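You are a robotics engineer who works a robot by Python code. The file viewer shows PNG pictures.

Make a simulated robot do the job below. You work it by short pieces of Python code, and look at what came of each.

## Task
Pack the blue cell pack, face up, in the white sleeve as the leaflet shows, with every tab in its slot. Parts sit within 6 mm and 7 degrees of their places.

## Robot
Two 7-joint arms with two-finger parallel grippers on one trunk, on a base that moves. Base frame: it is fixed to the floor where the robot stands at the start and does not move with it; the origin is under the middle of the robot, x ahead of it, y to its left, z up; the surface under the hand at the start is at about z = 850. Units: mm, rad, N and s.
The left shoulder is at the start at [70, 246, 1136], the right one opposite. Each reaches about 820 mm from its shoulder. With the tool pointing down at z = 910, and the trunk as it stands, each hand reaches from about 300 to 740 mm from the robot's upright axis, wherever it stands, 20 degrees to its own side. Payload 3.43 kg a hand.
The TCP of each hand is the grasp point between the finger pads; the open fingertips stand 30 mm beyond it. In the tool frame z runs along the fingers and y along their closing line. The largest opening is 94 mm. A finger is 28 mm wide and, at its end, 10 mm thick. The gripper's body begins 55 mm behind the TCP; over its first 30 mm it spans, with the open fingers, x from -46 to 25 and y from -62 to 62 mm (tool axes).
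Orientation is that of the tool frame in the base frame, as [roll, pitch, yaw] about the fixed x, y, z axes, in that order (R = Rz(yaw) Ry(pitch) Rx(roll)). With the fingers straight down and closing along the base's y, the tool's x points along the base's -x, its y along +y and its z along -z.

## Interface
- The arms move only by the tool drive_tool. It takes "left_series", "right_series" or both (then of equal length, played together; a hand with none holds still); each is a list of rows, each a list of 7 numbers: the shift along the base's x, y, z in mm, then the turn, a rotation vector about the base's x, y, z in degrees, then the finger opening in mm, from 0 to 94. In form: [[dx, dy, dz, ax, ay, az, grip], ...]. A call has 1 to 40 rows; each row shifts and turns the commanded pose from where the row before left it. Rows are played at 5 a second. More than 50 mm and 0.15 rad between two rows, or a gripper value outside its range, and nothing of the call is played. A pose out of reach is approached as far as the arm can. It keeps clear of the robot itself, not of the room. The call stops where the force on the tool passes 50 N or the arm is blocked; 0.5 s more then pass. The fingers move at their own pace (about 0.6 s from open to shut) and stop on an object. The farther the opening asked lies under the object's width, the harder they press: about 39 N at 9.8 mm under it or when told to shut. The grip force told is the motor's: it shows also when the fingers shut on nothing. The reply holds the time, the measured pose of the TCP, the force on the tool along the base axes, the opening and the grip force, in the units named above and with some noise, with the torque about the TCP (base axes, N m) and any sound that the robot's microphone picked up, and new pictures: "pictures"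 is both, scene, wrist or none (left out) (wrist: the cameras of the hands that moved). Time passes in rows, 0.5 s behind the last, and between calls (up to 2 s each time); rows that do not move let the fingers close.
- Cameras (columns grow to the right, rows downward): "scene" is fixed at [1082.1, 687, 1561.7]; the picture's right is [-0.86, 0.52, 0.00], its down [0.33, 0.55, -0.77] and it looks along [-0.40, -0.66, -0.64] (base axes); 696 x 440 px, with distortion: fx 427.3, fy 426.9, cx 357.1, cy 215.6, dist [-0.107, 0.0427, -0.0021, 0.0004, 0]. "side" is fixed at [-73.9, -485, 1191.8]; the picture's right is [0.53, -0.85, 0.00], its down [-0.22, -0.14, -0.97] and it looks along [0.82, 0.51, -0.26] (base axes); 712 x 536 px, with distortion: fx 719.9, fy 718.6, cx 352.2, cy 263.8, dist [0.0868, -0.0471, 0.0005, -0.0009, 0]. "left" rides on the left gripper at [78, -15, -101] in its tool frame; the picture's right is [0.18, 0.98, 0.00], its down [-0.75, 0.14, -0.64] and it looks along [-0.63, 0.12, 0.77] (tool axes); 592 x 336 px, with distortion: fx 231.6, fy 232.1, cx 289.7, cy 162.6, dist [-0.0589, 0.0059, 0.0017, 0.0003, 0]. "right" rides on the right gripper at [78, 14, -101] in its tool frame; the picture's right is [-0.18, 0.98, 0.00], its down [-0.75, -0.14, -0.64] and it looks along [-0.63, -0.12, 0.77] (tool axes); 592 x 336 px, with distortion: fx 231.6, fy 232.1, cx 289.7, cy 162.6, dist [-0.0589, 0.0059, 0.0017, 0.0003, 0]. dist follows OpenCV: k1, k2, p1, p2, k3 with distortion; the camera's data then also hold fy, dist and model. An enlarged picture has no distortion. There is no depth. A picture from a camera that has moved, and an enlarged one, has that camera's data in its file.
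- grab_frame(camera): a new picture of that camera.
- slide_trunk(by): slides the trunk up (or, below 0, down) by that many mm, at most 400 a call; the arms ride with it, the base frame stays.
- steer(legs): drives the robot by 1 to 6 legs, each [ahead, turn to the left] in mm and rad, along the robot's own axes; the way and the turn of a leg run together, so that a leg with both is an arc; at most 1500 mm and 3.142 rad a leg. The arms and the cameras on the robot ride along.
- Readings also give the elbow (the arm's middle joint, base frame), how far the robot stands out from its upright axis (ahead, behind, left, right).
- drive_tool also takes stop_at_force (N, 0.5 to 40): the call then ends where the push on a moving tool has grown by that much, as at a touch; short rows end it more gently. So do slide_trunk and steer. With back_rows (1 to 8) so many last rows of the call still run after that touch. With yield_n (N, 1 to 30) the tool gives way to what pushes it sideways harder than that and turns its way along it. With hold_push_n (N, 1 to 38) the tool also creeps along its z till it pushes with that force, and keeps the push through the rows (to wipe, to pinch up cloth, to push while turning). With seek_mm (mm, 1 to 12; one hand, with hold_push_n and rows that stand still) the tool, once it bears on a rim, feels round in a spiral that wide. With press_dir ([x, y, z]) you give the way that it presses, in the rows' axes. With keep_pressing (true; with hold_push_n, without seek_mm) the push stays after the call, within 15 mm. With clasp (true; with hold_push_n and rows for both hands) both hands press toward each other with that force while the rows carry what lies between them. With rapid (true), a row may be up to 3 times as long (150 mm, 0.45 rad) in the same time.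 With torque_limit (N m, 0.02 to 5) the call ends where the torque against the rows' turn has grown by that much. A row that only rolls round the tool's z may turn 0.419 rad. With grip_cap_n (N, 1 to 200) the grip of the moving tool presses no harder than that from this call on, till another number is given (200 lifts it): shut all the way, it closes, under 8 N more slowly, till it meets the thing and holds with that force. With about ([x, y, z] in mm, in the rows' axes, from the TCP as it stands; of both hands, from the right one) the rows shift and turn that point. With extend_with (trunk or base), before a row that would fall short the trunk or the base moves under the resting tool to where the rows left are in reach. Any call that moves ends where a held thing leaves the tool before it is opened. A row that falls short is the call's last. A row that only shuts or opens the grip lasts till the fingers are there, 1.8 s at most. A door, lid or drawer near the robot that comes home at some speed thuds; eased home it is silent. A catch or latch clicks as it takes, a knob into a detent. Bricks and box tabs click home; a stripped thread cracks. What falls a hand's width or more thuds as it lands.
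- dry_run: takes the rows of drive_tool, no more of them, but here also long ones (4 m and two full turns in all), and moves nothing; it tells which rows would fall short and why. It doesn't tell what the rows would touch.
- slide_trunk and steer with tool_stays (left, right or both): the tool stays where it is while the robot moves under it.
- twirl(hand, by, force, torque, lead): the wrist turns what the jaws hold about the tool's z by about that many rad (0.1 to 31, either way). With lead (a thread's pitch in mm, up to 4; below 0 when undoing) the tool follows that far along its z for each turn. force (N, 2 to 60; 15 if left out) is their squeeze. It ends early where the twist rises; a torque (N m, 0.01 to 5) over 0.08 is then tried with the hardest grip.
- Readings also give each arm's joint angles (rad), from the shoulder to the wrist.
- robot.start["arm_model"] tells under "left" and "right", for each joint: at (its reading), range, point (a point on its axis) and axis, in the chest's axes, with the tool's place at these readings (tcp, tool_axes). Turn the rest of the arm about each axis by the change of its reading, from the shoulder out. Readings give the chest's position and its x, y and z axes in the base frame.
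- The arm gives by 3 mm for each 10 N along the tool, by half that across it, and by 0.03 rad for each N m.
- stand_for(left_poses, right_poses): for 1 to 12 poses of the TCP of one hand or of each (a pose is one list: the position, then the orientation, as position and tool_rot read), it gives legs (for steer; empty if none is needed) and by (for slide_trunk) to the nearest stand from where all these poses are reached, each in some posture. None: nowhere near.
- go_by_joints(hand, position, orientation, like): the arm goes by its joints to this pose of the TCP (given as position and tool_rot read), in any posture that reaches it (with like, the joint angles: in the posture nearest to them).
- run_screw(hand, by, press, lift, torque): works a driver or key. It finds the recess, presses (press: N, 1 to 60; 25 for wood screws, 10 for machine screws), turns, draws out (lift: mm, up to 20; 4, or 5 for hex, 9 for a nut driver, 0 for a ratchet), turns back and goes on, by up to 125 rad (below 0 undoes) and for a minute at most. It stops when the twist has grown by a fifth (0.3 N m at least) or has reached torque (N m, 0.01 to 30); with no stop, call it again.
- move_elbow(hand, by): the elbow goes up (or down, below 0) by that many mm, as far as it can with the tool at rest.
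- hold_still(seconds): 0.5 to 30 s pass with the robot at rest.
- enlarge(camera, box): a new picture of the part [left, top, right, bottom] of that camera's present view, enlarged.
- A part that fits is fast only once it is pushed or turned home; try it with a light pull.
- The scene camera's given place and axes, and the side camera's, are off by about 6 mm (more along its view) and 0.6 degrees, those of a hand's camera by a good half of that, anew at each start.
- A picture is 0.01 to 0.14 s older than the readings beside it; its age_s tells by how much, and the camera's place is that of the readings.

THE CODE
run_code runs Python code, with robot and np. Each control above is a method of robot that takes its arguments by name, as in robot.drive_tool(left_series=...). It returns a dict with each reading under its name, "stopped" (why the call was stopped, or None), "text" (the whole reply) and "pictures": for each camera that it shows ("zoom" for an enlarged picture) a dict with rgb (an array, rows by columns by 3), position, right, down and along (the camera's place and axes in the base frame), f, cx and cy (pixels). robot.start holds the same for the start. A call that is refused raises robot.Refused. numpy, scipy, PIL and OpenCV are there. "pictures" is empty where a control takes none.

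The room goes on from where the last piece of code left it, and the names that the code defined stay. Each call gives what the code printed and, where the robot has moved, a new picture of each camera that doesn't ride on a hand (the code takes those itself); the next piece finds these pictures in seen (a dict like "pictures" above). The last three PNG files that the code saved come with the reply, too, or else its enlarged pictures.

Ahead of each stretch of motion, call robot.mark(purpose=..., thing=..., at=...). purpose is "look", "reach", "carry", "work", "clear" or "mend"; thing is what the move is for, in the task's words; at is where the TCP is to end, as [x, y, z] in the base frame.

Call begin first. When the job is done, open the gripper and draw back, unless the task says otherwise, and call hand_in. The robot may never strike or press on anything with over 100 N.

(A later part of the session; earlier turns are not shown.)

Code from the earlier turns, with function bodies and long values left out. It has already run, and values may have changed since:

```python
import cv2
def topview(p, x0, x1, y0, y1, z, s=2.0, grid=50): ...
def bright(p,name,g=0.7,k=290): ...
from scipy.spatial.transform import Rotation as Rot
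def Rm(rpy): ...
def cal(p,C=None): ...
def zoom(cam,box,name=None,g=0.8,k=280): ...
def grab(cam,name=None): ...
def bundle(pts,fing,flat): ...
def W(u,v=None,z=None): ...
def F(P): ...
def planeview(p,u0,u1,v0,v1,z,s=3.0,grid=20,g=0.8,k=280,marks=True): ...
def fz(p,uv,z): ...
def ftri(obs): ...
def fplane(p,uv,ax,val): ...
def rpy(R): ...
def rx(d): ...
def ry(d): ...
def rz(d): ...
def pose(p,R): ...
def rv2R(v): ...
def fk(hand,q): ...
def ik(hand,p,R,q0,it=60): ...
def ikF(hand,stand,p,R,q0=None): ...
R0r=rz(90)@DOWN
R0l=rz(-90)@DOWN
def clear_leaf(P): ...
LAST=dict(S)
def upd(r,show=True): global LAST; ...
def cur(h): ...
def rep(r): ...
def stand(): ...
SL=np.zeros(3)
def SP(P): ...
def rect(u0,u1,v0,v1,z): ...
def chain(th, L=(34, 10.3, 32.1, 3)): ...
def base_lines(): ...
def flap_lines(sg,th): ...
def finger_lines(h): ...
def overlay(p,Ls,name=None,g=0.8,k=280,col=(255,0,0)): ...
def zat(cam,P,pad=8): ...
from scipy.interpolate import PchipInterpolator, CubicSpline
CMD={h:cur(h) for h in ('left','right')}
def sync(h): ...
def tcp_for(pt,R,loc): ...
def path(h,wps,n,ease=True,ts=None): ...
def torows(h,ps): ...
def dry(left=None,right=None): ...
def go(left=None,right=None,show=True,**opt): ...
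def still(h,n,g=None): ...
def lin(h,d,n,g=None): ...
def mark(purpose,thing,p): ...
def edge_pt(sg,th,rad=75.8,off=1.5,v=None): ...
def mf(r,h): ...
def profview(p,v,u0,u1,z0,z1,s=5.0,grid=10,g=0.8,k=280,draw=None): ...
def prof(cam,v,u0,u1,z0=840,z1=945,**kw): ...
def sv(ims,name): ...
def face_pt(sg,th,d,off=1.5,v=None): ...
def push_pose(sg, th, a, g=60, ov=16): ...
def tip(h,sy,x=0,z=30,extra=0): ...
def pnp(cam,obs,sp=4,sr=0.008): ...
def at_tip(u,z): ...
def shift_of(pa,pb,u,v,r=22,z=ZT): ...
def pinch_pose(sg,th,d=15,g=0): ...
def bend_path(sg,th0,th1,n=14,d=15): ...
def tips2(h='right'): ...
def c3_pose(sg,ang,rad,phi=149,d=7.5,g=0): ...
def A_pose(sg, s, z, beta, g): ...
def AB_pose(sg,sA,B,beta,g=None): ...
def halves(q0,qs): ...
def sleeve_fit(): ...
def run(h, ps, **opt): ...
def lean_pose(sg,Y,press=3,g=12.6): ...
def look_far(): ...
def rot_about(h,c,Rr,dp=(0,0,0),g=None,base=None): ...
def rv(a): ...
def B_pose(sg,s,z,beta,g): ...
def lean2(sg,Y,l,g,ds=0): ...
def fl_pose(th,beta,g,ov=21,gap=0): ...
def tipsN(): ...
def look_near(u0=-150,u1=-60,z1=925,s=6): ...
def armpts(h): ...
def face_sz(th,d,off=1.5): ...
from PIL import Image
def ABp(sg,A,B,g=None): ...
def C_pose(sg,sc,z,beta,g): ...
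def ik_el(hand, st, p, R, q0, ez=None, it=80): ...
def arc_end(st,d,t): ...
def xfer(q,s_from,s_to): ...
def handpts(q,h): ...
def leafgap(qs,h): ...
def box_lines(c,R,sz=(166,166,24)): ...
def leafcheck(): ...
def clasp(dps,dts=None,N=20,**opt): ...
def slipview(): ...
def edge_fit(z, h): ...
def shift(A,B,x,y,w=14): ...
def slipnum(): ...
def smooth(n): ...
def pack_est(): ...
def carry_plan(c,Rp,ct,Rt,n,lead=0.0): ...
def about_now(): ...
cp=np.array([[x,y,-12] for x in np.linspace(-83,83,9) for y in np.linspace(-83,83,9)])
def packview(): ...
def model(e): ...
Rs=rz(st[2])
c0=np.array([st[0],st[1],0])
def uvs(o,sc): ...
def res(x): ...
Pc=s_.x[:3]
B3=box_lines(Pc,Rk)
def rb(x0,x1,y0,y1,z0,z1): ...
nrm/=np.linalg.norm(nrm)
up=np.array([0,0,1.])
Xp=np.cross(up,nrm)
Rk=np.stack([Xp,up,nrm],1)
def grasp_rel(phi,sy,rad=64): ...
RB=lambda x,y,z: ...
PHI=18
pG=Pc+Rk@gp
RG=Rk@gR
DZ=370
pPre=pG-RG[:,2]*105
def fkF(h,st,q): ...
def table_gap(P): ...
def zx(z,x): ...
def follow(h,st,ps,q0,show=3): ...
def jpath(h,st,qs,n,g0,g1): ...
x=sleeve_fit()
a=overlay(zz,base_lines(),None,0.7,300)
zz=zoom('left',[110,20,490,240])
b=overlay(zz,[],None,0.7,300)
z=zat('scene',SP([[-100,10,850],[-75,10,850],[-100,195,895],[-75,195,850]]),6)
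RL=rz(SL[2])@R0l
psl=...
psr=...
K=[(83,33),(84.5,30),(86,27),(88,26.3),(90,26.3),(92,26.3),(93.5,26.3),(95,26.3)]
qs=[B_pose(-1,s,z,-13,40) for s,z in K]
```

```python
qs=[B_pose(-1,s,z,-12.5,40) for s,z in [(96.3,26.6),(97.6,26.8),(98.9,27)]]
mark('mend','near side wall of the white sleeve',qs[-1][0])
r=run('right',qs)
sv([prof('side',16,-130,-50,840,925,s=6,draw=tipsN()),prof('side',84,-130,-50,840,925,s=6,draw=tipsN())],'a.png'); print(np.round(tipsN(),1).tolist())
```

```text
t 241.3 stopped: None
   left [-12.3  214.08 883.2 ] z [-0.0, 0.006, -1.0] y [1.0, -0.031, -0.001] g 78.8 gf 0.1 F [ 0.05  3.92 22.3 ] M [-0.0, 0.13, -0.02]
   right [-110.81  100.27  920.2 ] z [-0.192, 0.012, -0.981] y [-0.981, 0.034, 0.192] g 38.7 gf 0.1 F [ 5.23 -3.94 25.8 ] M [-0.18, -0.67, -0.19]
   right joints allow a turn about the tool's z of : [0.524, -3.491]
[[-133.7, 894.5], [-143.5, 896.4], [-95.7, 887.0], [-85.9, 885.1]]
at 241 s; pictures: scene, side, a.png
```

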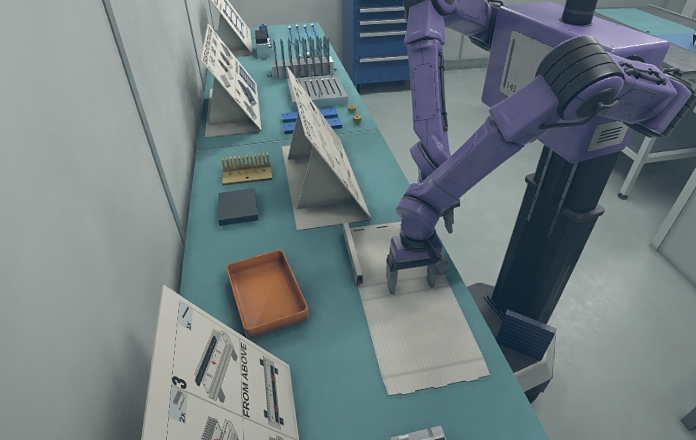

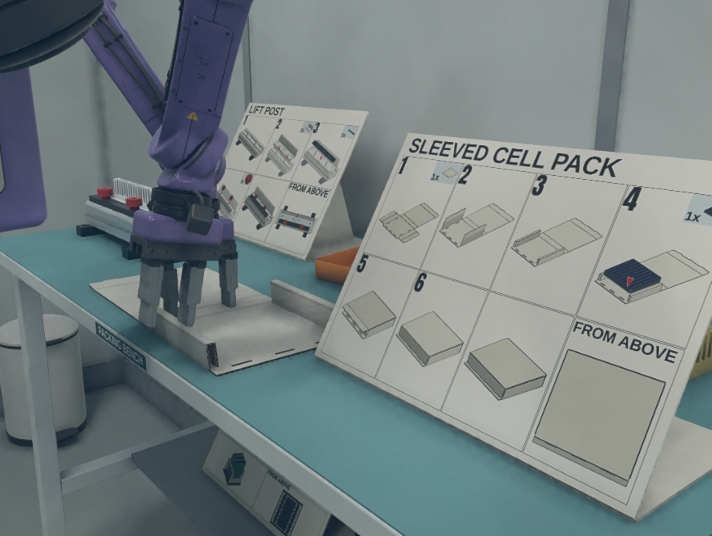

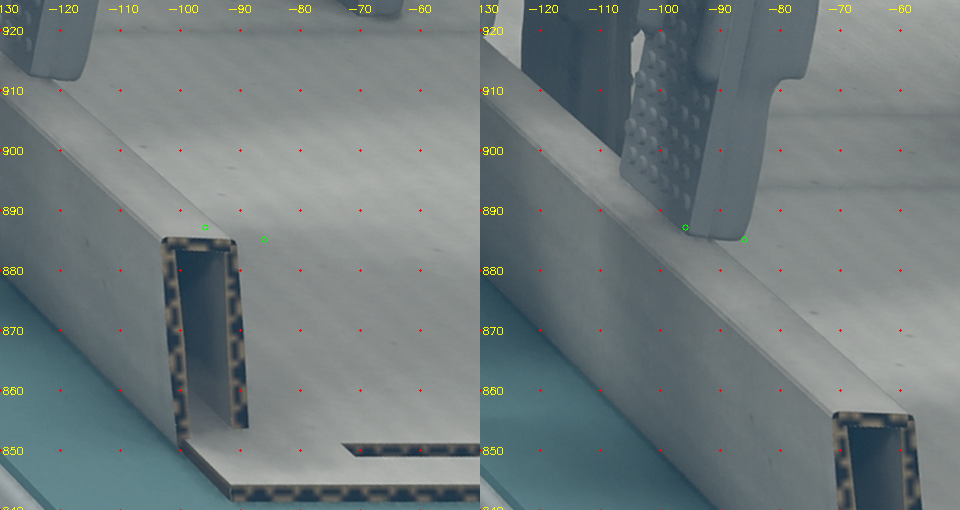

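```python
qs=[B_pose(-1,s,z,-12.5,40) for s,z in [(96.5,27),(94.2,27.5),(93.2,30),(92.8,33.5),(92.5,37),(91,44)]]
mark('clear','near side wall of the white sleeve',qs[-1][0])
r=run('right',qs)
sv([prof('side',16,-130,-50,840,925,s=6,draw=tipsN()),prof('scene',191,-130,-60,840,925,s=6),prof('scene',191,60,130,840,925,s=6)],'a.png'); print(np.round(tipsN(),1).tolist())
```

```text
t 243.9 stopped: None
   left [-12.23 214.21 883.2 ] z [0.001, 0.005, -1.0] y [1.0, -0.029, 0.001] g 78.8 gf 0.0 F [-3.39  1.92 25.1 ] M [-0.03, 0.09, -0.04]
   right [-106.84  101.92  927.5 ] z [-0.216, 0.012, -0.976] y [-0.976, 0.032, 0.216] g 41.1 gf 0.1 F [1.17 1.55 0.4 ] M [0.03, -0.02, 0.03]
   right joints allow a turn about the tool's z of : [0.698, -2.443]
[[-131.5, 902.6], [-141.3, 904.8], [-91.4, 893.8], [-81.6, 891.6]]
at 244 s; pictures: scene, side, a.png
```

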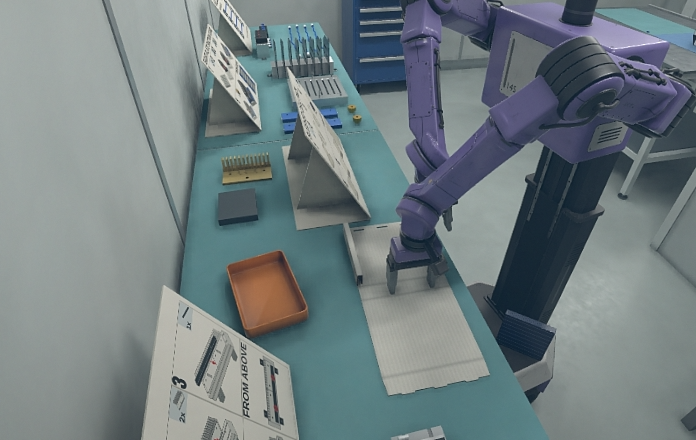

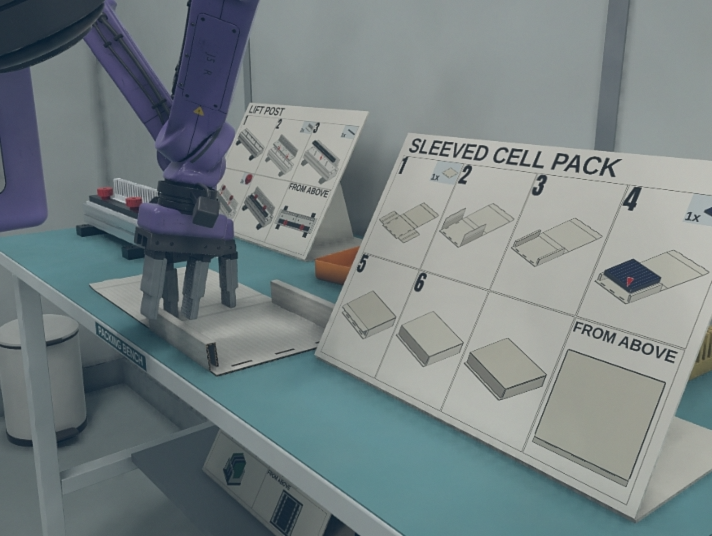

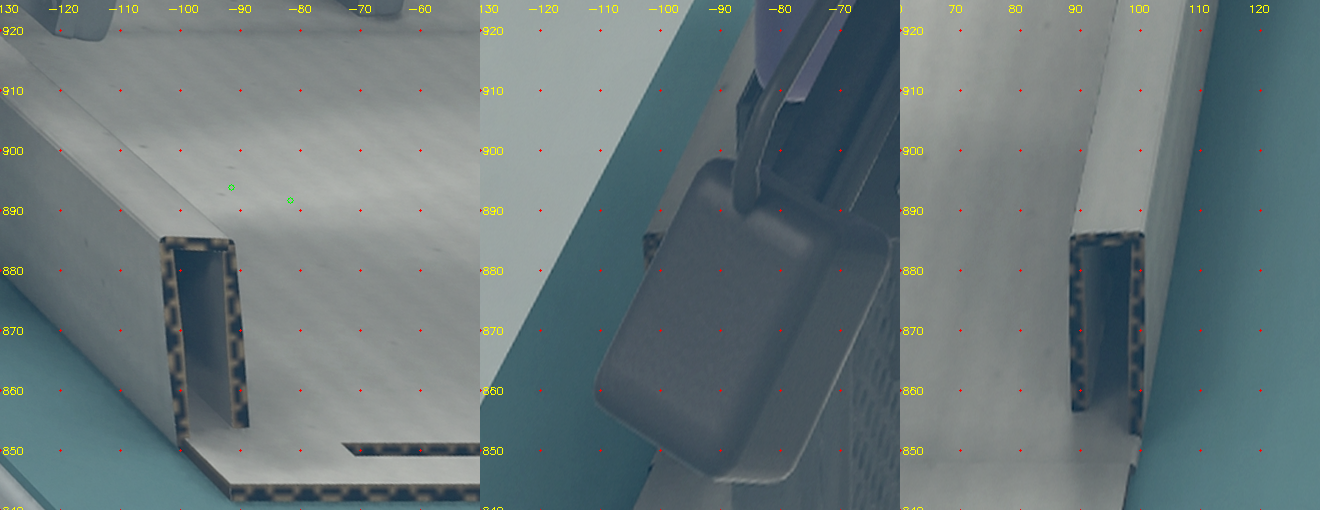

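```python
qs=path('right',[A_pose(-1,117,48,-8,40),A_pose(-1,109,33,-4,40),A_pose(-1,104,29,-4,40)],5)+[A_pose(-1,s,29,-4,40) for s in (101.5,99.3,97.7,96.6)]
mark('mend','near side wall of the white sleeve',qs[-1][0])
r=run('right',qs)
sv([prof('side',16,-130,-50,840,925,s=6,draw=tipsN())],'a.png'); print(np.round(tipsN(),1).tolist())
```

```text
t 246.1 stopped: None
   left [-12.2  214.11 883.2 ] z [0.002, 0.005, -1.0] y [1.0, -0.029, 0.002] g 78.8 gf 0.0 F [ 0.15  2.06 22.5 ] M [-0.02, 0.14, 0.04]
   right [-80.36 100.4  907.5 ] z [-0.081, 0.005, -0.997] y [-0.996, 0.032, 0.082] g 40.0 gf 4.4 F [-9.17 -1.61  1.1 ] M [-0.02, 0.22, -0.05]
   right joints allow a turn about the tool's z of : [0.524, -2.618]
[[-100.9, 879.2], [-110.8, 880.0], [-61.0, 876.0], [-51.0, 875.2]]
at 246 s; pictures: scene, side, a.png
```

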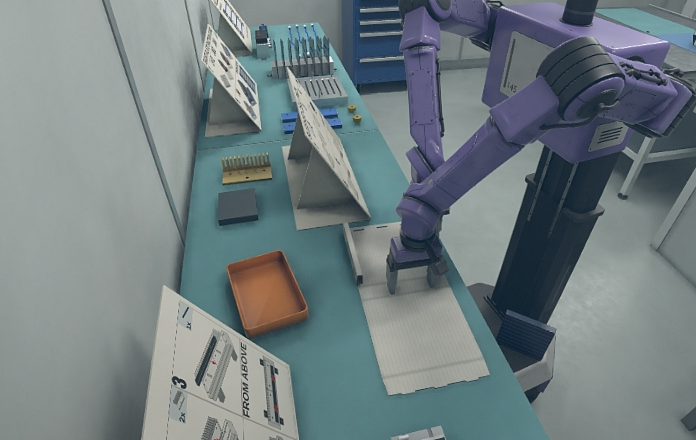

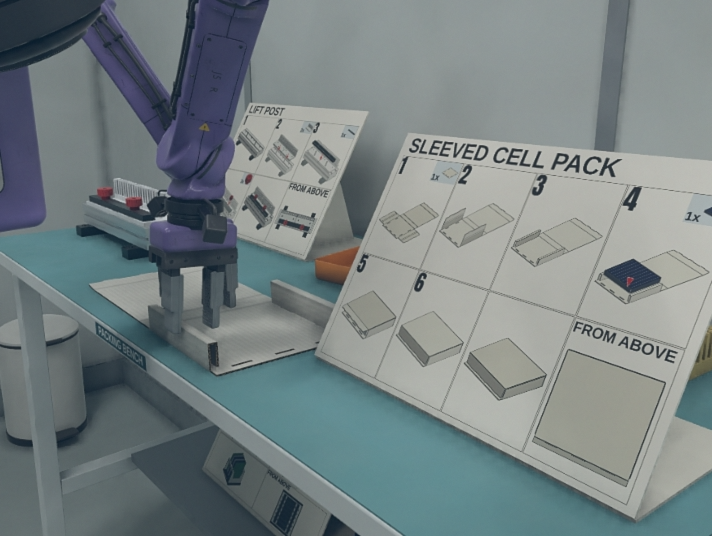

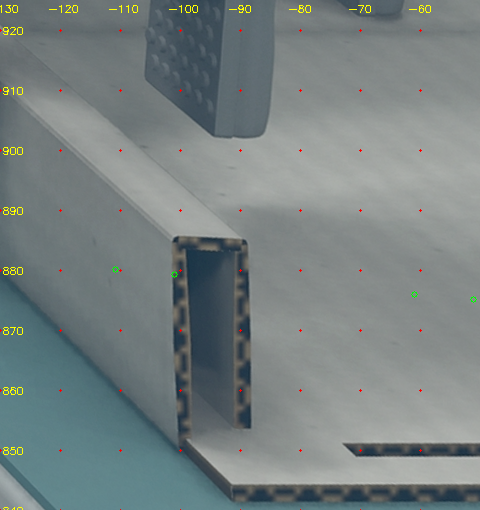

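```python
RR=rz(SL[2])@R0r
qs=[A_pose(-1,95.5,29,-4,40),A_pose(-1,95.5,29,-4,40),A_pose(-1,101,29.5,-4,40),A_pose(-1,107,34,-4,40)]
keep=CMD['right']; CMD['right']=qs[-1]
qs+=path('right',[A_pose(-1,108,62,-3,42),(np.array([-45,-5,990.]),RR,60)],8,ease=False); CMD['right']=keep
mark('clear','near side wall of the white sleeve',qs[-1][0])
r=run('right',qs)
sv([prof('side',16,-130,-50,840,925,s=6)],'a.png')
st=stand(); qn=np.array(LAST['left_joint angles'])
qP,e,P,m=ikF('left',st,pPre+[0,0,DZ],RG,[-0.09,0.76,0.97,1.31,1.67,-1.69,-0.32])
qu,e0,_,_=ikF('left',st,[-35,222,975],CMD['left'][1],qn)
qa=qu+(qP-qu)*0.22; qb=qu+(qP-qu)*0.6
qa,e1,_,_=ikF('left',st,[-235,200,965],fkF('left',st,qa)[1],qa); qb,e2,_,_=ikF('left',st,[-395,175,800],fkF('left',st,qb)[1],qb); print(qn,qu,qa,qb,qP)
psl=jpath('left',st,[qn,qu,qa,qb,qP],40,80,62)
o=follow('left',st,psl,qn)
rw=np.array(torows('left',psl)); print(np.linalg.norm(rw[:,:3],axis=1).max(),np.linalg.norm(rw[:,3:6],axis=1).max())
print([int(table_gap(handpts(a,'l'))) for a in psl])
dry(left=psl)
```

```text
t 249.2 stopped: None
   left [-12.2  214.11 883.2 ] z [0.001, 0.005, -1.0] y [1.0, -0.028, 0.001] g 78.8 gf 0.0 F [-2.16  2.65 23.6 ] M [-0.01, 0.15, 0.03]
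   right [-43.91  -4.66 987.  ] z [-0.003, 0.003, -1.0] y [-0.999, 0.034, 0.004] g 60.5 gf 0.1 F [-0.63  0.31 -0.1 ] M [0.0, 0.02, -0.04]
   right joints allow a turn about the tool's z of : [1.745, -3.491]
[ 2.01  0.17  0.4   1.68 -0.73 -0.65 -0.75] [ 2.27  0.33  0.46  1.89 -0.72 -0.83 -0.68] [ 2.13  0.75  0.44  2.15 -0.27 -1.18 -0.45] [ 0.72  0.82  0.79  1.4   0.67 -1.73 -0.28] [-0.31  0.88  1.09  1.19  1.6  -1.9  -0.15]
0 [ -9.02 212.32 884.85] [ 1.99  0.2   0.44  1.67 -0.81 -0.68 -0.71] 0.0 0.6 elbow [-179.89  326.27 1342.18] 0
3 [  1.36 208.41 932.31] [ 2.07  0.31  0.55  1.74 -0.92 -0.81 -0.6 ] 0.0 0.72 elbow [-198.23  353.52 1359.61] 9
6 [-39.82 220.76 967.67] [ 2.13  0.5   0.63  1.9  -0.92 -1.01 -0.5 ] 0.0 0.62 elbow [-230.16  397.68 1368.77] 47
9 [-120.35  224.87  953.62] [ 2.07  0.7   0.65  2.02 -0.79 -1.14 -0.39] 0.0 0.49 elbow [-257.83  443.6  1339.93] 21
12 [-199.11  209.23  953.98] [ 2.    0.87  0.65  2.12 -0.58 -1.25 -0.29] 0.0 0.39 elbow [-285.96  474.9  1310.48] 39
15 [-252.8   191.33  953.82] [ 1.86  0.9   0.64  2.08 -0.28 -1.36 -0.25] 0.0 0.43 elbow [-287.69  481.75 1280.67] 54
18 [-277.41  183.17  908.38] [ 1.56  0.83  0.63  1.85  0.06 -1.46 -0.31] 0.0 0.66 elbow [-269.62  470.24 1222.41] 30
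21 [-319.34  179.43  849.52] [ 1.2   0.78  0.64  1.61  0.39 -1.59 -0.35] 0.0 0.91 elbow [-280.6   457.2  1147.51] 71
24 [-381.92  176.04  803.12] [ 0.83  0.78  0.69  1.41  0.69 -1.72 -0.33] 0.0 1.1 elbow [-327.83  447.52 1083.55] 148
27 [-441.37  170.02  782.19] [ 0.49  0.82  0.82  1.32  0.91 -1.79 -0.26] 0.0 1.07 elbow [-391.61  443.17 1050.29] 237
30 [-500.82  176.26  766.38] [ 0.16  0.86  0.99  1.26  1.08 -1.83 -0.2 ] 0.0 1.03 elbow [-458.47  439.2  1041.24] 315
33 [-556.33  189.32  757.5 ] [-0.12  0.89  1.14  1.21  1.22 -1.83 -0.16] 0.0 1.03 elbow [-512.17  434.63 1048.59] 371
36 [-601.33  202.81  754.85] [-0.3   0.9   1.21  1.19  1.37 -1.84 -0.15] 0.0 0.85 elbow [-544.43  430.49 1058.97] 416
39 [-631.16  212.44  755.35] [-0.38  0.9   1.21  1.19  1.5  -1.85 -0.14] 0.0 0.77 elbow [-559.88  427.79 1065.43] 446
27.986921286261687 8.554615903865638
[0, 0, 0, 9, 29, 46, 46, 37, 28, 20, 14, 16, 38, 61, 66, 53, 40, 20, 30, 48, 63, 71, 92, 118, 147, 177, 208, 236, 264, 293, 314, 333, 352, 371, 388, 402, 416, 427, 438, 446]
every row is in reach
at 249 s; pictures: scene, side, a.png
```

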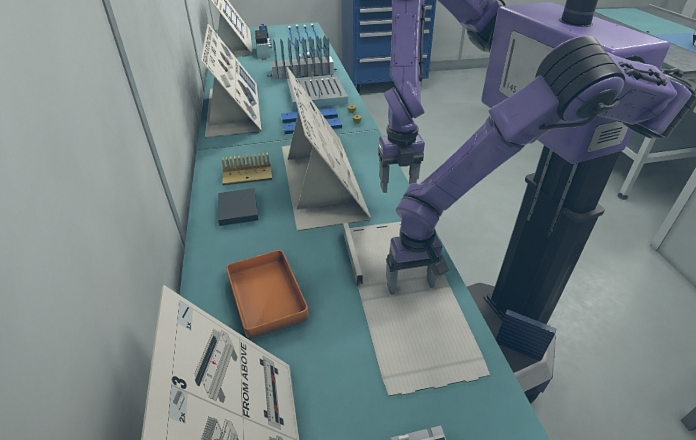

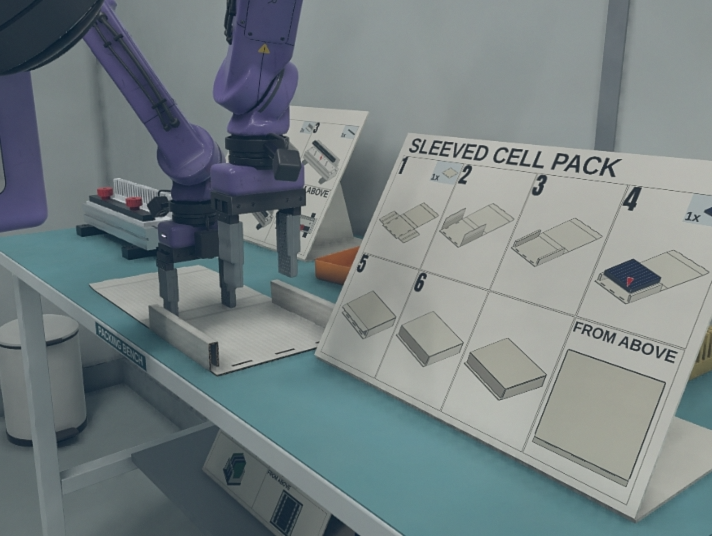

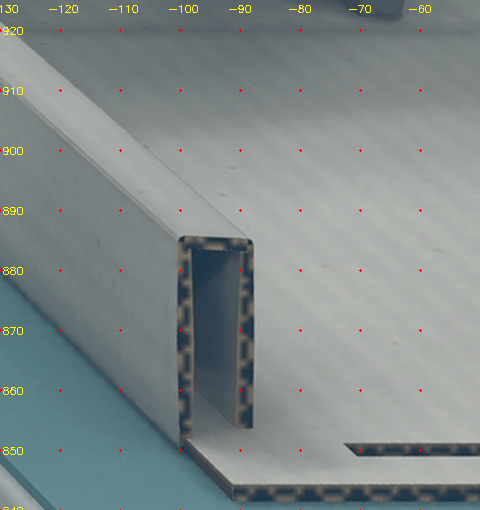

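```python
Pk=np.array([CMD['left'][0]]+[q[0] for q in psl])
keys={0:Pk[0],3:Pk[0]+[-2,2,48],6:[-40,220,968],10:[-130,220,985],15:[-245,196,968],19:[-300,183,905],25:Pk[25],31:Pk[31],36:Pk[36],40:Pk[40]}
Pn=PchipInterpolator(list(keys),np.array([np.array(v,float) for v in keys.values()]))(np.arange(1,41))
psl=[(Pn[i],q[1],q[2]) for i,q in enumerate(psl)]
print([int(table_gap(handpts(a,'l'))) for a in psl])
t=robot.dry_run(left_series=torows('left',psl))['text']; print(t); assert 'every row' in t
mark('mend','blue cell pack',pG)
r=go(left=psl); print(LAST['left_joint angles'])
zp3=zoom('scene',[470,295,586,368]); overlay(zp3,B3,'b.png',0.55,330);
```

```text
[0, 0, 0, 16, 32, 45, 53, 55, 54, 51, 47, 45, 55, 74, 74, 61, 48, 34, 52, 73, 84, 90, 106, 125, 147, 174, 205, 234, 264, 293, 314, 333, 352, 371, 389, 402, 415, 426, 437, 446]
every row is in reach
t 257.7 stopped: None
   left [-631.82  214.7   755.  ] z [0.696, -0.649, -0.308] y [-0.682, -0.731, -0.002] g 61.4 gf 0.0 F [ 0.73  0.03 -0.3 ] M [-0.01, -0.03, 0.01]
   right [-43.85  -2.64 986.5 ] z [-0.005, 0.001, -1.0] y [-0.999, 0.034, 0.005] g 60.5 gf 0.0 F [0.19 0.06 0.1 ] M [0.0, -0.01, 0.0]
   left joints allow a turn about the tool's z of : [2.967, -3.142]
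   err left [-0.67  2.26 -0.35] [ 0.03 -0.14  0.2 ]
[-0.215, 0.822, 0.892, 1.166, 1.784, -2.016, -0.115]
at 258 s; pictures: scene, side, b.png
```

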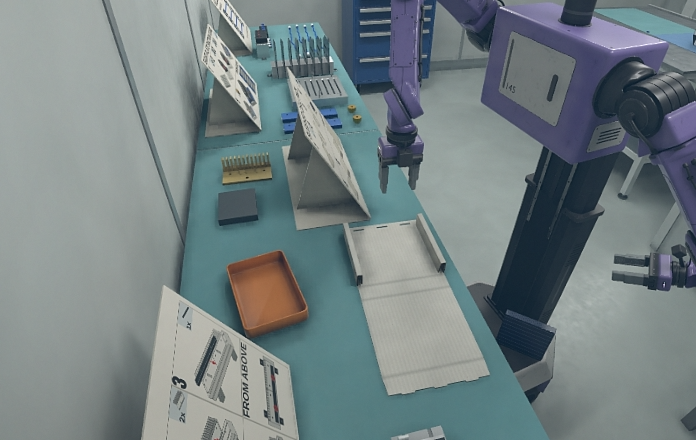

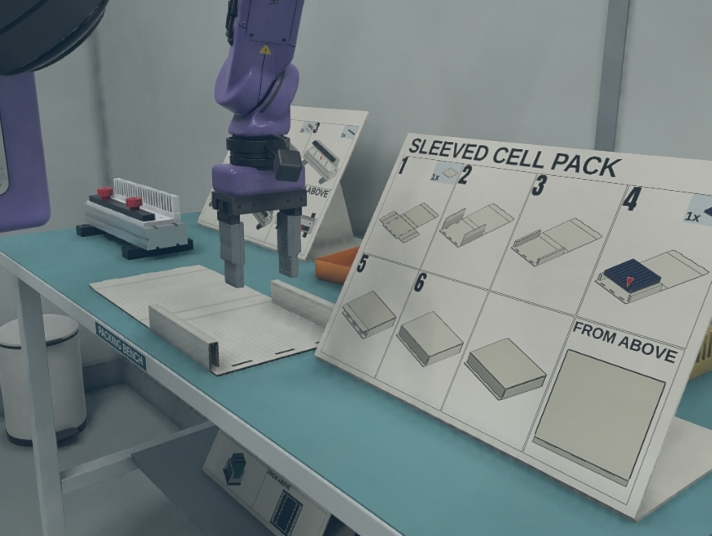

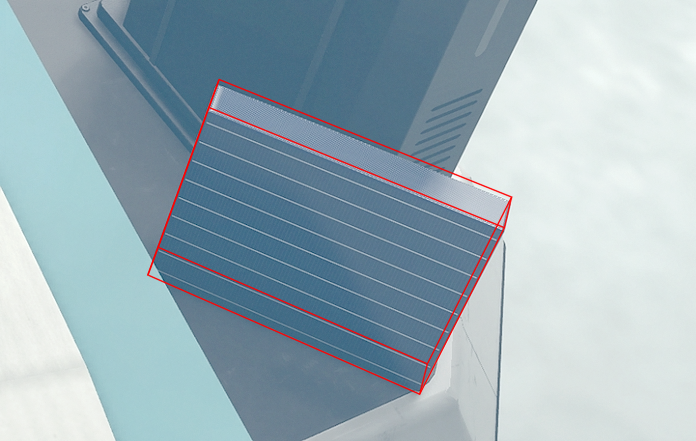

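```python
mark('mend','blue cell pack',pG)
z0=LAST['chest position'][2]
r=upd(robot.slide_trunk(by=-370.0,tool_stays='right'))
print(stand(),LAST['right_joint angles'],armpts('right')[3])
CMD['left']=(CMD['left'][0]+[0,0,LAST['chest position'][2]-z0],CMD['left'][1],CMD['left'][2]); print(cur('left')[0]-CMD['left'][0]); sync('right')
B3=box_lines(Pc,Rk)
zl=zat('left',np.vstack(B3+finger_lines('left')),15); Image.fromarray(overlay(zl,B3+finger_lines('left'),None,0.55,330)).resize((1184,672)).save('a.png')
zp3=zoom('scene',[480,290,640,400]); Image.fromarray(overlay(zp3,B3+finger_lines('left'),None,0.55,330)).resize((1392,880)).save('b.png')
```

```text
t 263.8 stopped: None
   left [-631.66  212.96  384.6 ] z [0.696, -0.649, -0.308] y [-0.682, -0.731, -0.002] g 61.4 gf 0.0 F [ 0.32  0.32 -0.4 ] M [-0.0, 0.01, 0.03]
   right [-43.94  -3.62 987.2 ] z [-0.004, 0.001, -1.0] y [-0.999, 0.034, 0.004] g 60.5 gf 0.0 F [ 0.06 -0.19  0.  ] M [0.01, 0.0, -0.01]
(np.float64(-467.54850875385085), np.float64(-18.55483662149282), np.float64(9.739154175472242), 879.7) [2.81, 0.234, 0.871, 1.508, 0.23, -1.932, 0.073] [-236.33 -276.19 1144.83]
[-0.5   0.52 -1.55]
at 264 s; pictures: scene, side, a.png, b.png
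```

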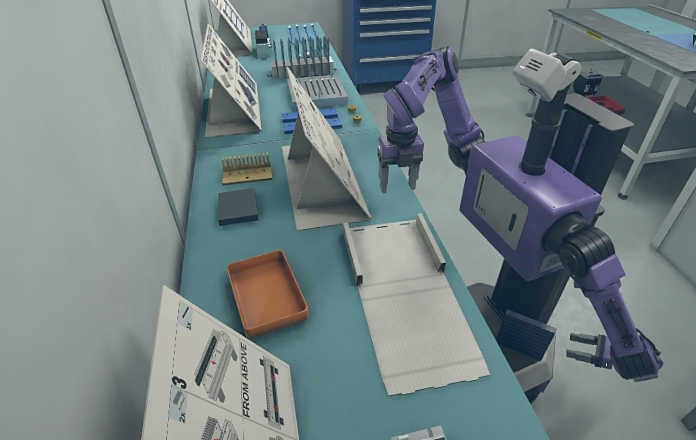

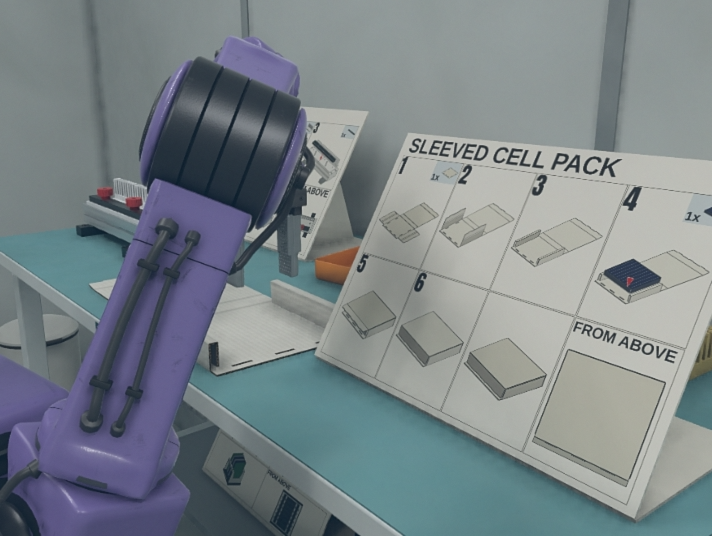

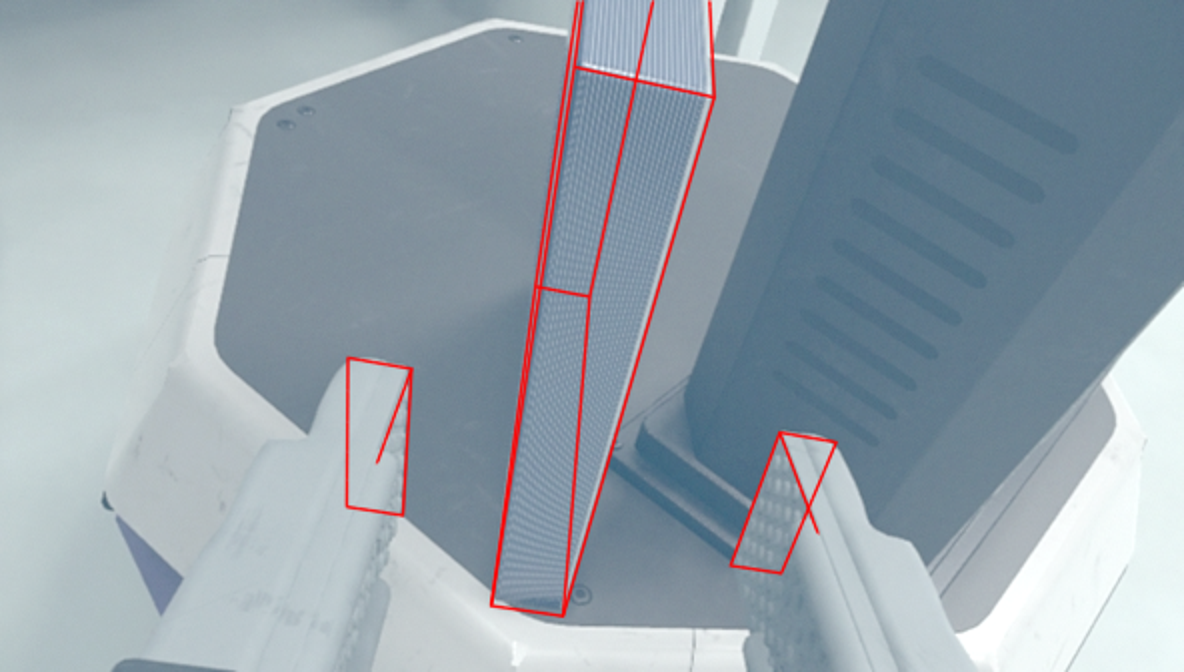

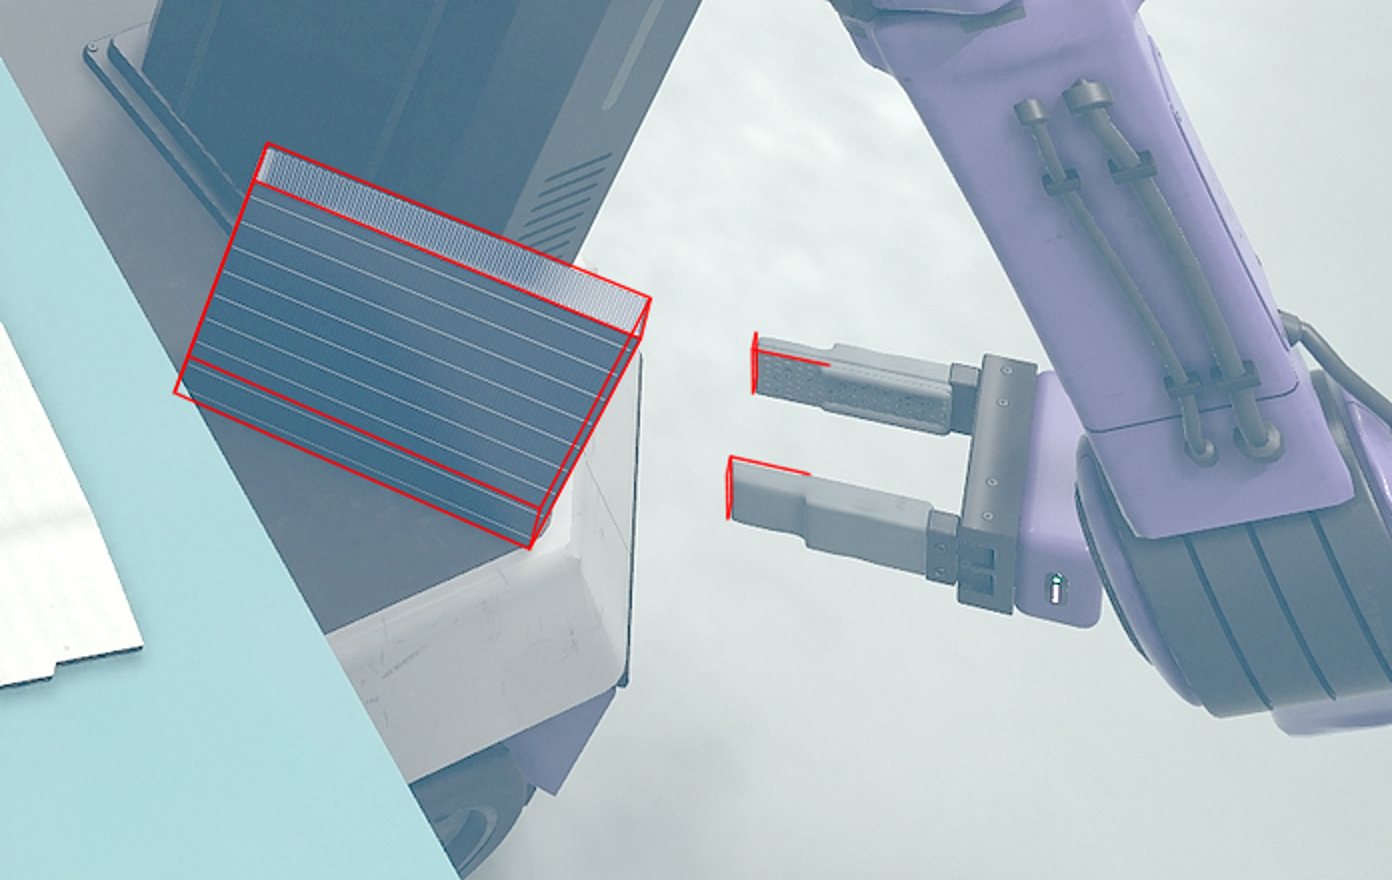

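```python
gp,gR=grasp_rel(PHI,-1,53); pG=Pc+Rk@gp; RG=Rk@gR
psl=path('left',[(pG-RG[:,2]*55,RG,60),(pG+[0,0,1],RG,46)],8)
t=robot.dry_run(left_series=torows('left',psl))['text']; print(t); assert 'every row' in t
mark('mend','blue cell pack',pG)
r=go(left=psl)
e=Rk.T@(cur('left')[0]-pG); print('err in pack axes',e)
if not r['stopped'] and abs(e[2])<3 and np.linalg.norm(e)<6:
    r=go(left=still('left',1,37)+still('left',1,30)+still('left',1,22)+still('left',1,0))
zl=zoom('left',[130,0,450,200]); Image.fromarray(overlay(zl,B3,None,0.55,330)).resize((1184,672)).save('a.png')
zp3=zoom('scene',[480,290,640,400]); Image.fromarray(overlay(zp3,B3+finger_lines('left'),None,0.55,330)).resize((1392,880)).save('b.png')
```

```text
every row is in reach
t 266.0 stopped: None
   left [-549.89  136.26  346.8 ] z [0.698, -0.648, -0.306] y [-0.681, -0.733, -0.001] g 45.0 gf 0.0 F [-0.    1.26  0.  ] M [0.01, 0.01, -0.01]
   right [-43.91  -3.72 986.8 ] z [-0.004, 0.001, -1.0] y [-0.999, 0.034, 0.004] g 60.5 gf 0.1 F [-0.38  0.19 -0.3 ] M [-0.02, 0.0, 0.02]
   left joints allow a turn about the tool's z of : [2.793, -3.316]
   err left [-0.52  0.66 -3.09] [-0.09 -0.18  0.32]
err in pack axes [ 0.83 -2.09  0.12]
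t 268.1 stopped: None
   left [-549.23  137.43  348.9 ] z [0.697, -0.649, -0.305] y [-0.681, -0.732, 0.001] g 28.4 gf 39.5 F [-0.15 -1.11  0.5 ] M [-0.03, 0.04, 0.3]
   right [-43.91  -3.72 986.8 ] z [-0.004, 0.001, -1.0] y [-0.999, 0.034, 0.004] g 60.5 gf 0.0 F [-0.57  0.44  0.6 ] M [0.0, -0.01, 0.0]
   left_mean force : [-0.01, 0.05, 0.02]
   right_mean force : [-0.21, -0.05, -0.04]
   left joints allow a turn about the tool's z of : [2.793, -3.316]
   err left [ 0.14  1.83 -0.99] [-0.2  -0.15  0.27]
at 268 s; pictures: scene, side, a.png, b.png
```

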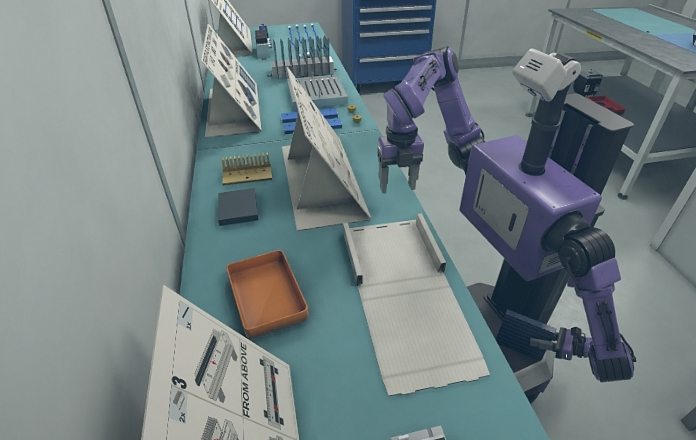

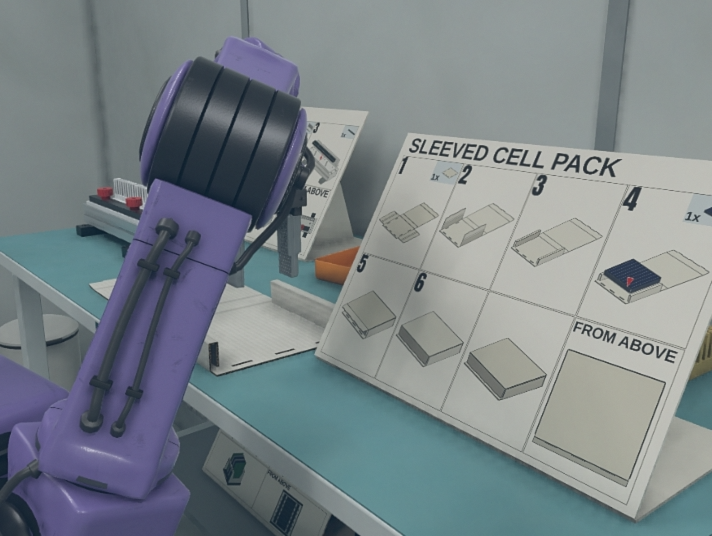

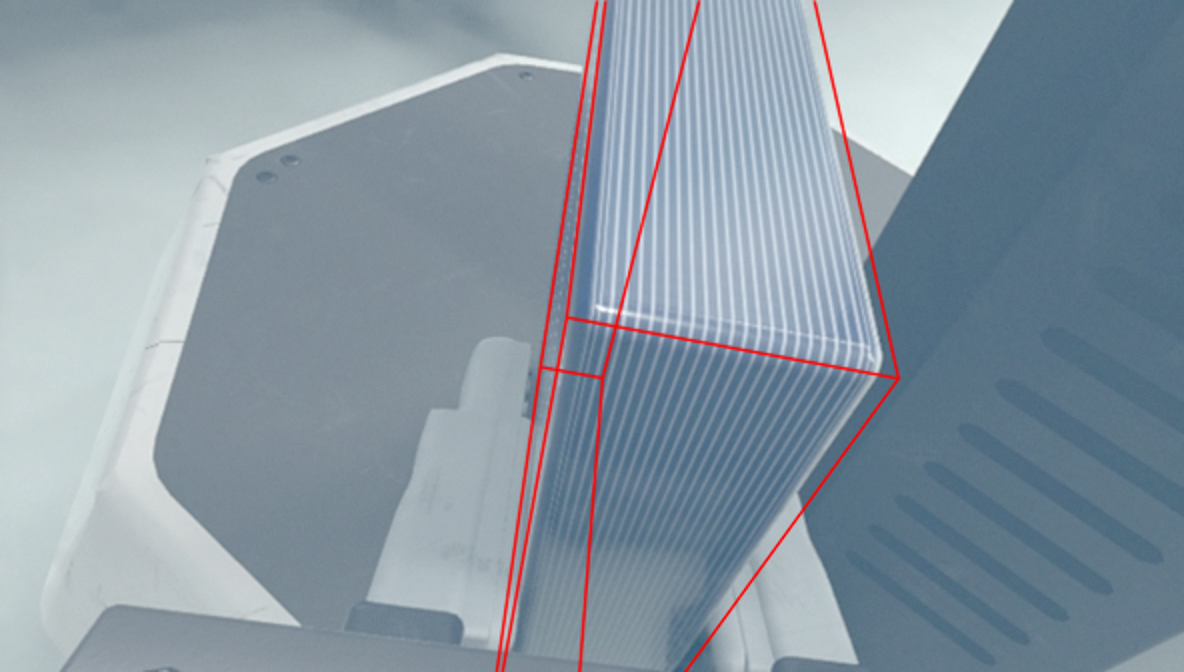

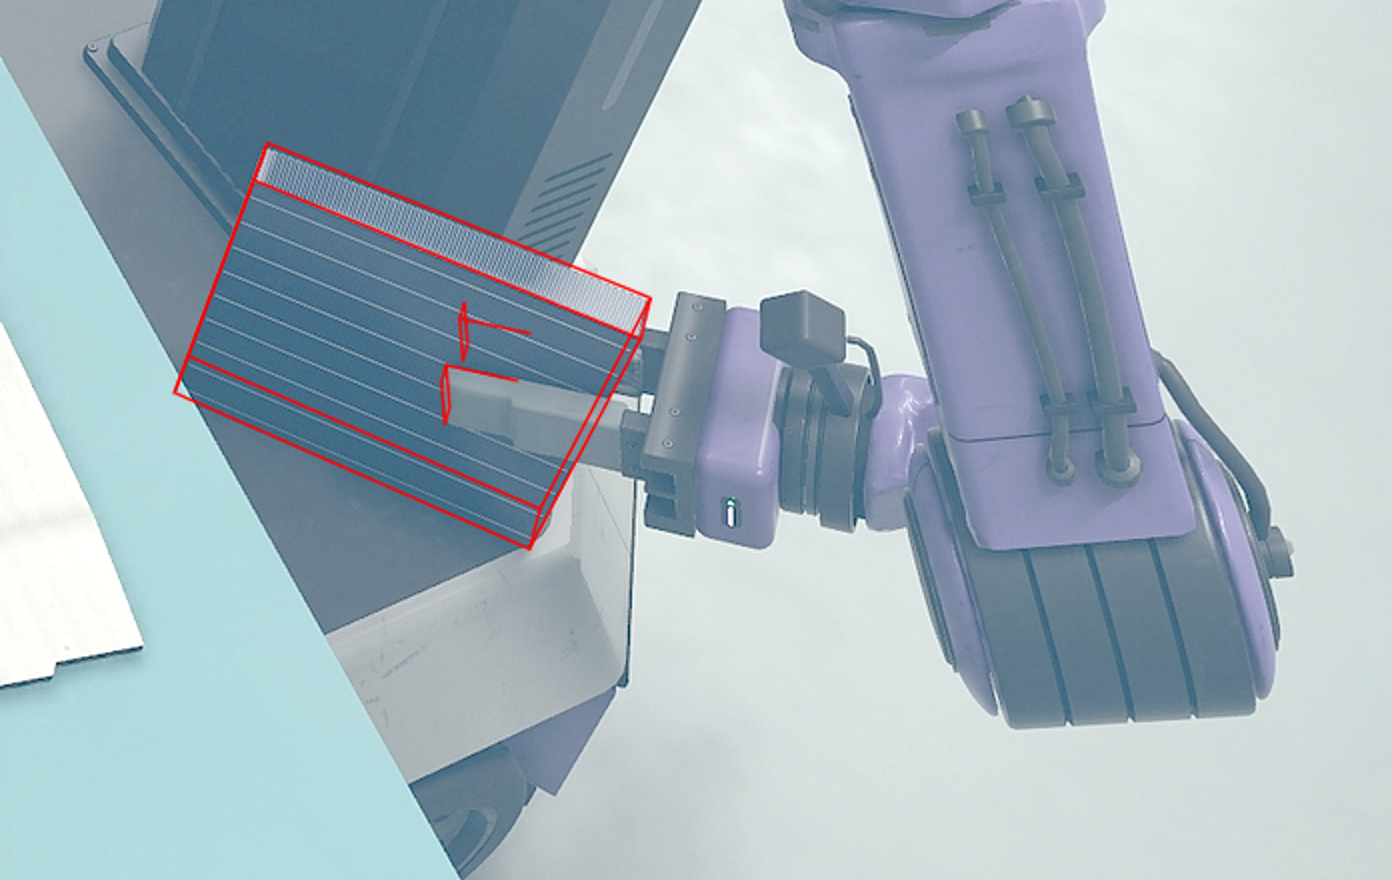

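```python
p_,R_,_=cur('left'); REL=[R_.T@(Pc-p_),gR.T]; REL[0][1]=0; print(REL)
def pack_now():
    p_,R_,_=cur('left'); return p_+R_@REL[0],R_@REL[1]
LB=[130,0,450,200]; ref_g=zoom('left',LB)
def gripview():
    a=np.hstack([ref_g['rgb'],zoom('left',LB)['rgb']]); a=np.ascontiguousarray(np.clip((a/255.)**0.6*320,0,255).astype(np.uint8))
    for x,y in ((299,153),(437,177)):
        for o in (0,592): cv2.drawMarker(a,(x+o,y),(255,0,0),cv2.MARKER_CROSS,7,1)
    Image.fromarray(a).save('a.png')
    B=box_lines(*pack_now())
    try: overlay(zat('scene',np.vstack(B),25),B,'b.png',0.55,330)
    except Exception as e: print(e)
mark('mend','blue cell pack',pG+[0,0,18])
r=go(left=path('left',[(CMD['left'][0]+[0,0,18],RG,0)],4))
gripview()
```

```text
[array([ 0.1,  0. , 54.1]), array([[-0.31,  0.95,  0.  ],
       [ 0.  ,  0.  , -1.  ],
       [-0.95, -0.31, -0.  ]])]
t 269.4 stopped: None
   left [-548.47  136.1   368.4 ] z [0.689, -0.65, -0.32] y [-0.686, -0.727, -0.001] g 28.3 gf 38.8 F [  0.29  -0.54 -10.9 ] M [0.3, 0.33, -0.03]
   right [-43.98  -3.53 986.9 ] z [-0.004, 0.001, -1.0] y [-0.999, 0.034, 0.004] g 60.5 gf 0.0 F [ 0.28  0.1  -0.9 ] M [-0.02, -0.02, 0.03]
   left joints allow a turn about the tool's z of : [2.618, -3.316]
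   err left [0.9  0.5  0.51] [ 0.49  0.45 -0.13]
at 269 s; pictures: scene, side, a.png, b.png
```

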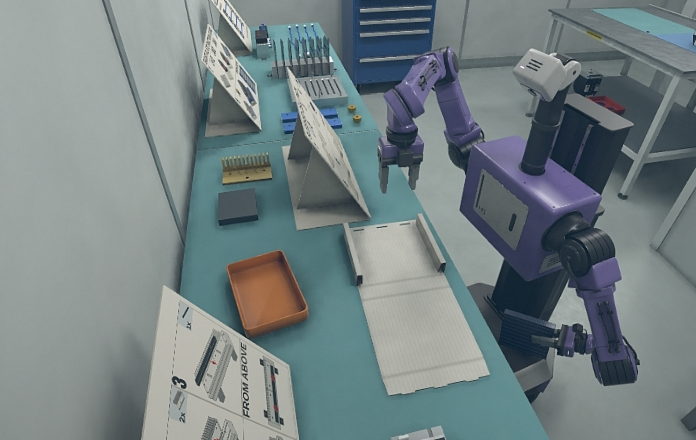

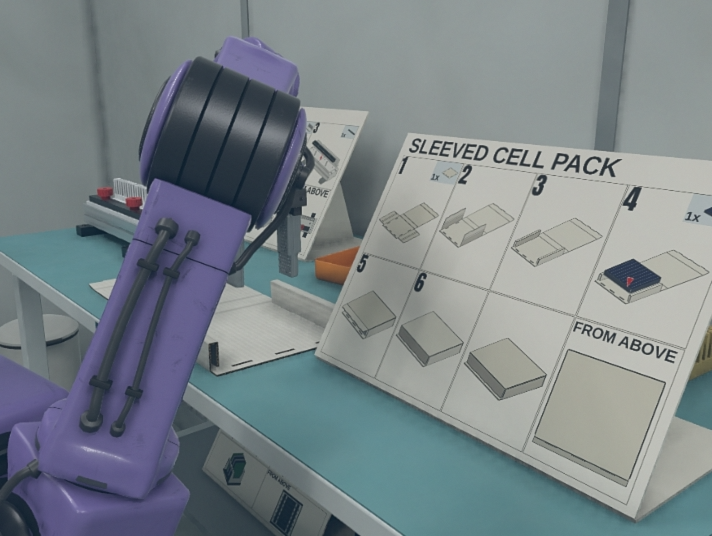

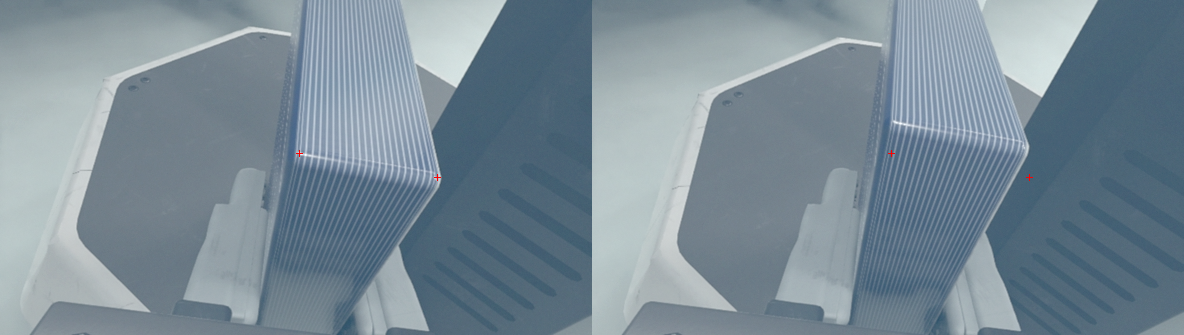

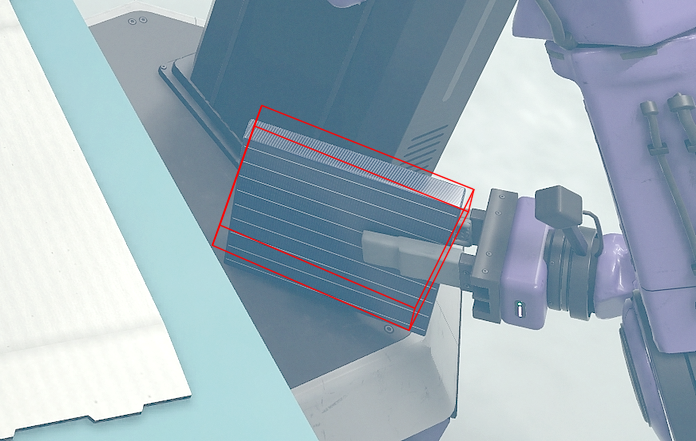

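```python
p0,R0_,_=CMD['left']; psl=[]
for s in smooth(18)[1:]:
    a=90*s; Rr=Rot.from_rotvec(-Xp*np.radians(a)).as_matrix()
    psl.append((p0+nrm*(60*np.sin(np.radians(a))+25*s**2)+Xp*25*s**2+up*45*max(0,(s-0.4)/0.6)**2,rz(-12*s**2)@Rr@R0_,0))
print(psl[-1][1]@REL[1])
def colgap(q):
    c=q[0]+q[1]@REL[0]; R=q[1]@REL[1]; P=(c+np.vstack([cp,cp+[0,0,24]])@R.T-c0)@Rs
    return int(np.hypot(np.maximum(P[:,0]+56,0),np.maximum(P[:,1]-100,0)).min()),int(P[:,2].min())
print([colgap(q) for q in psl])
o=follow('left',stand(),psl,LAST['left_joint angles'],6)
rw=np.array(torows('left',psl)); print(np.linalg.norm(rw[:,3:6],axis=1).max())
t=robot.dry_run(left_series=torows('left',psl))['text']; print(t); assert 'every row' in t and (psl[-1][1]@REL[1])[2,2]>0.99
mark('mend','blue cell pack',psl[-1][0])
r=go(left=psl); gripview()
```

```text
[[-0.57 -0.82 -0.  ]
 [ 0.82 -0.57 -0.  ]
 [ 0.   -0.    1.  ]]
[(28, 267), (28, 267), (28, 267), (27, 268), (28, 269), (28, 272), (29, 276), (30, 281), (32, 290), (32, 301), (33, 314), (35, 329), (38, 345), (38, 360), (39, 375), (40, 387), (40, 396), (41, 400)]
0 [-548.34  136.7   367.89] [-0.06  0.8   0.95  1.41  1.67 -1.66 -0.41] 0.0 1.09 elbow [-501.89  418.67  661.76] 519
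6 [-528.36  162.28  367.89] [-0.25  0.86  1.26  1.38  1.55 -1.68 -0.82] 0.0 0.9 elbow [-533.92  423.87  678.19] 533
12 [-511.03  199.65  387.69] [-0.29  0.9   1.37  1.32  1.48 -1.88 -1.3 ] 0.0 0.86 elbow [-537.81  431.91  687.93] 516
17 [-509.38  214.67  412.89] [-0.28  0.97  1.38  1.35  1.4  -1.95 -1.53] 0.0 0.87 elbow [-534.13  445.86  701.31] 495
7.171743106762947
every row is in reach
t 274.1 stopped: None
   left [-510.3   215.76  411.7 ] z [0.797, -0.605, -0.0] y [-0.001, -0.001, -1.0] g 28.4 gf 38.8 F [ -0.47  -0.16 -10.9 ] M [0.29, 0.58, -0.02]
   right [-43.85  -3.27 986.7 ] z [-0.004, 0.001, -1.0] y [-0.999, 0.033, 0.004] g 60.5 gf 0.1 F [ 0.73 -0.6   0.4 ] M [0.0, 0.0, -0.02]
   left joints allow a turn about the tool's z of : [1.571, -4.538]
   err left [-0.92  1.09 -1.19] [-0.08  0.08  0.02]
at 274 s; pictures: scene, side, a.png, b.png
```

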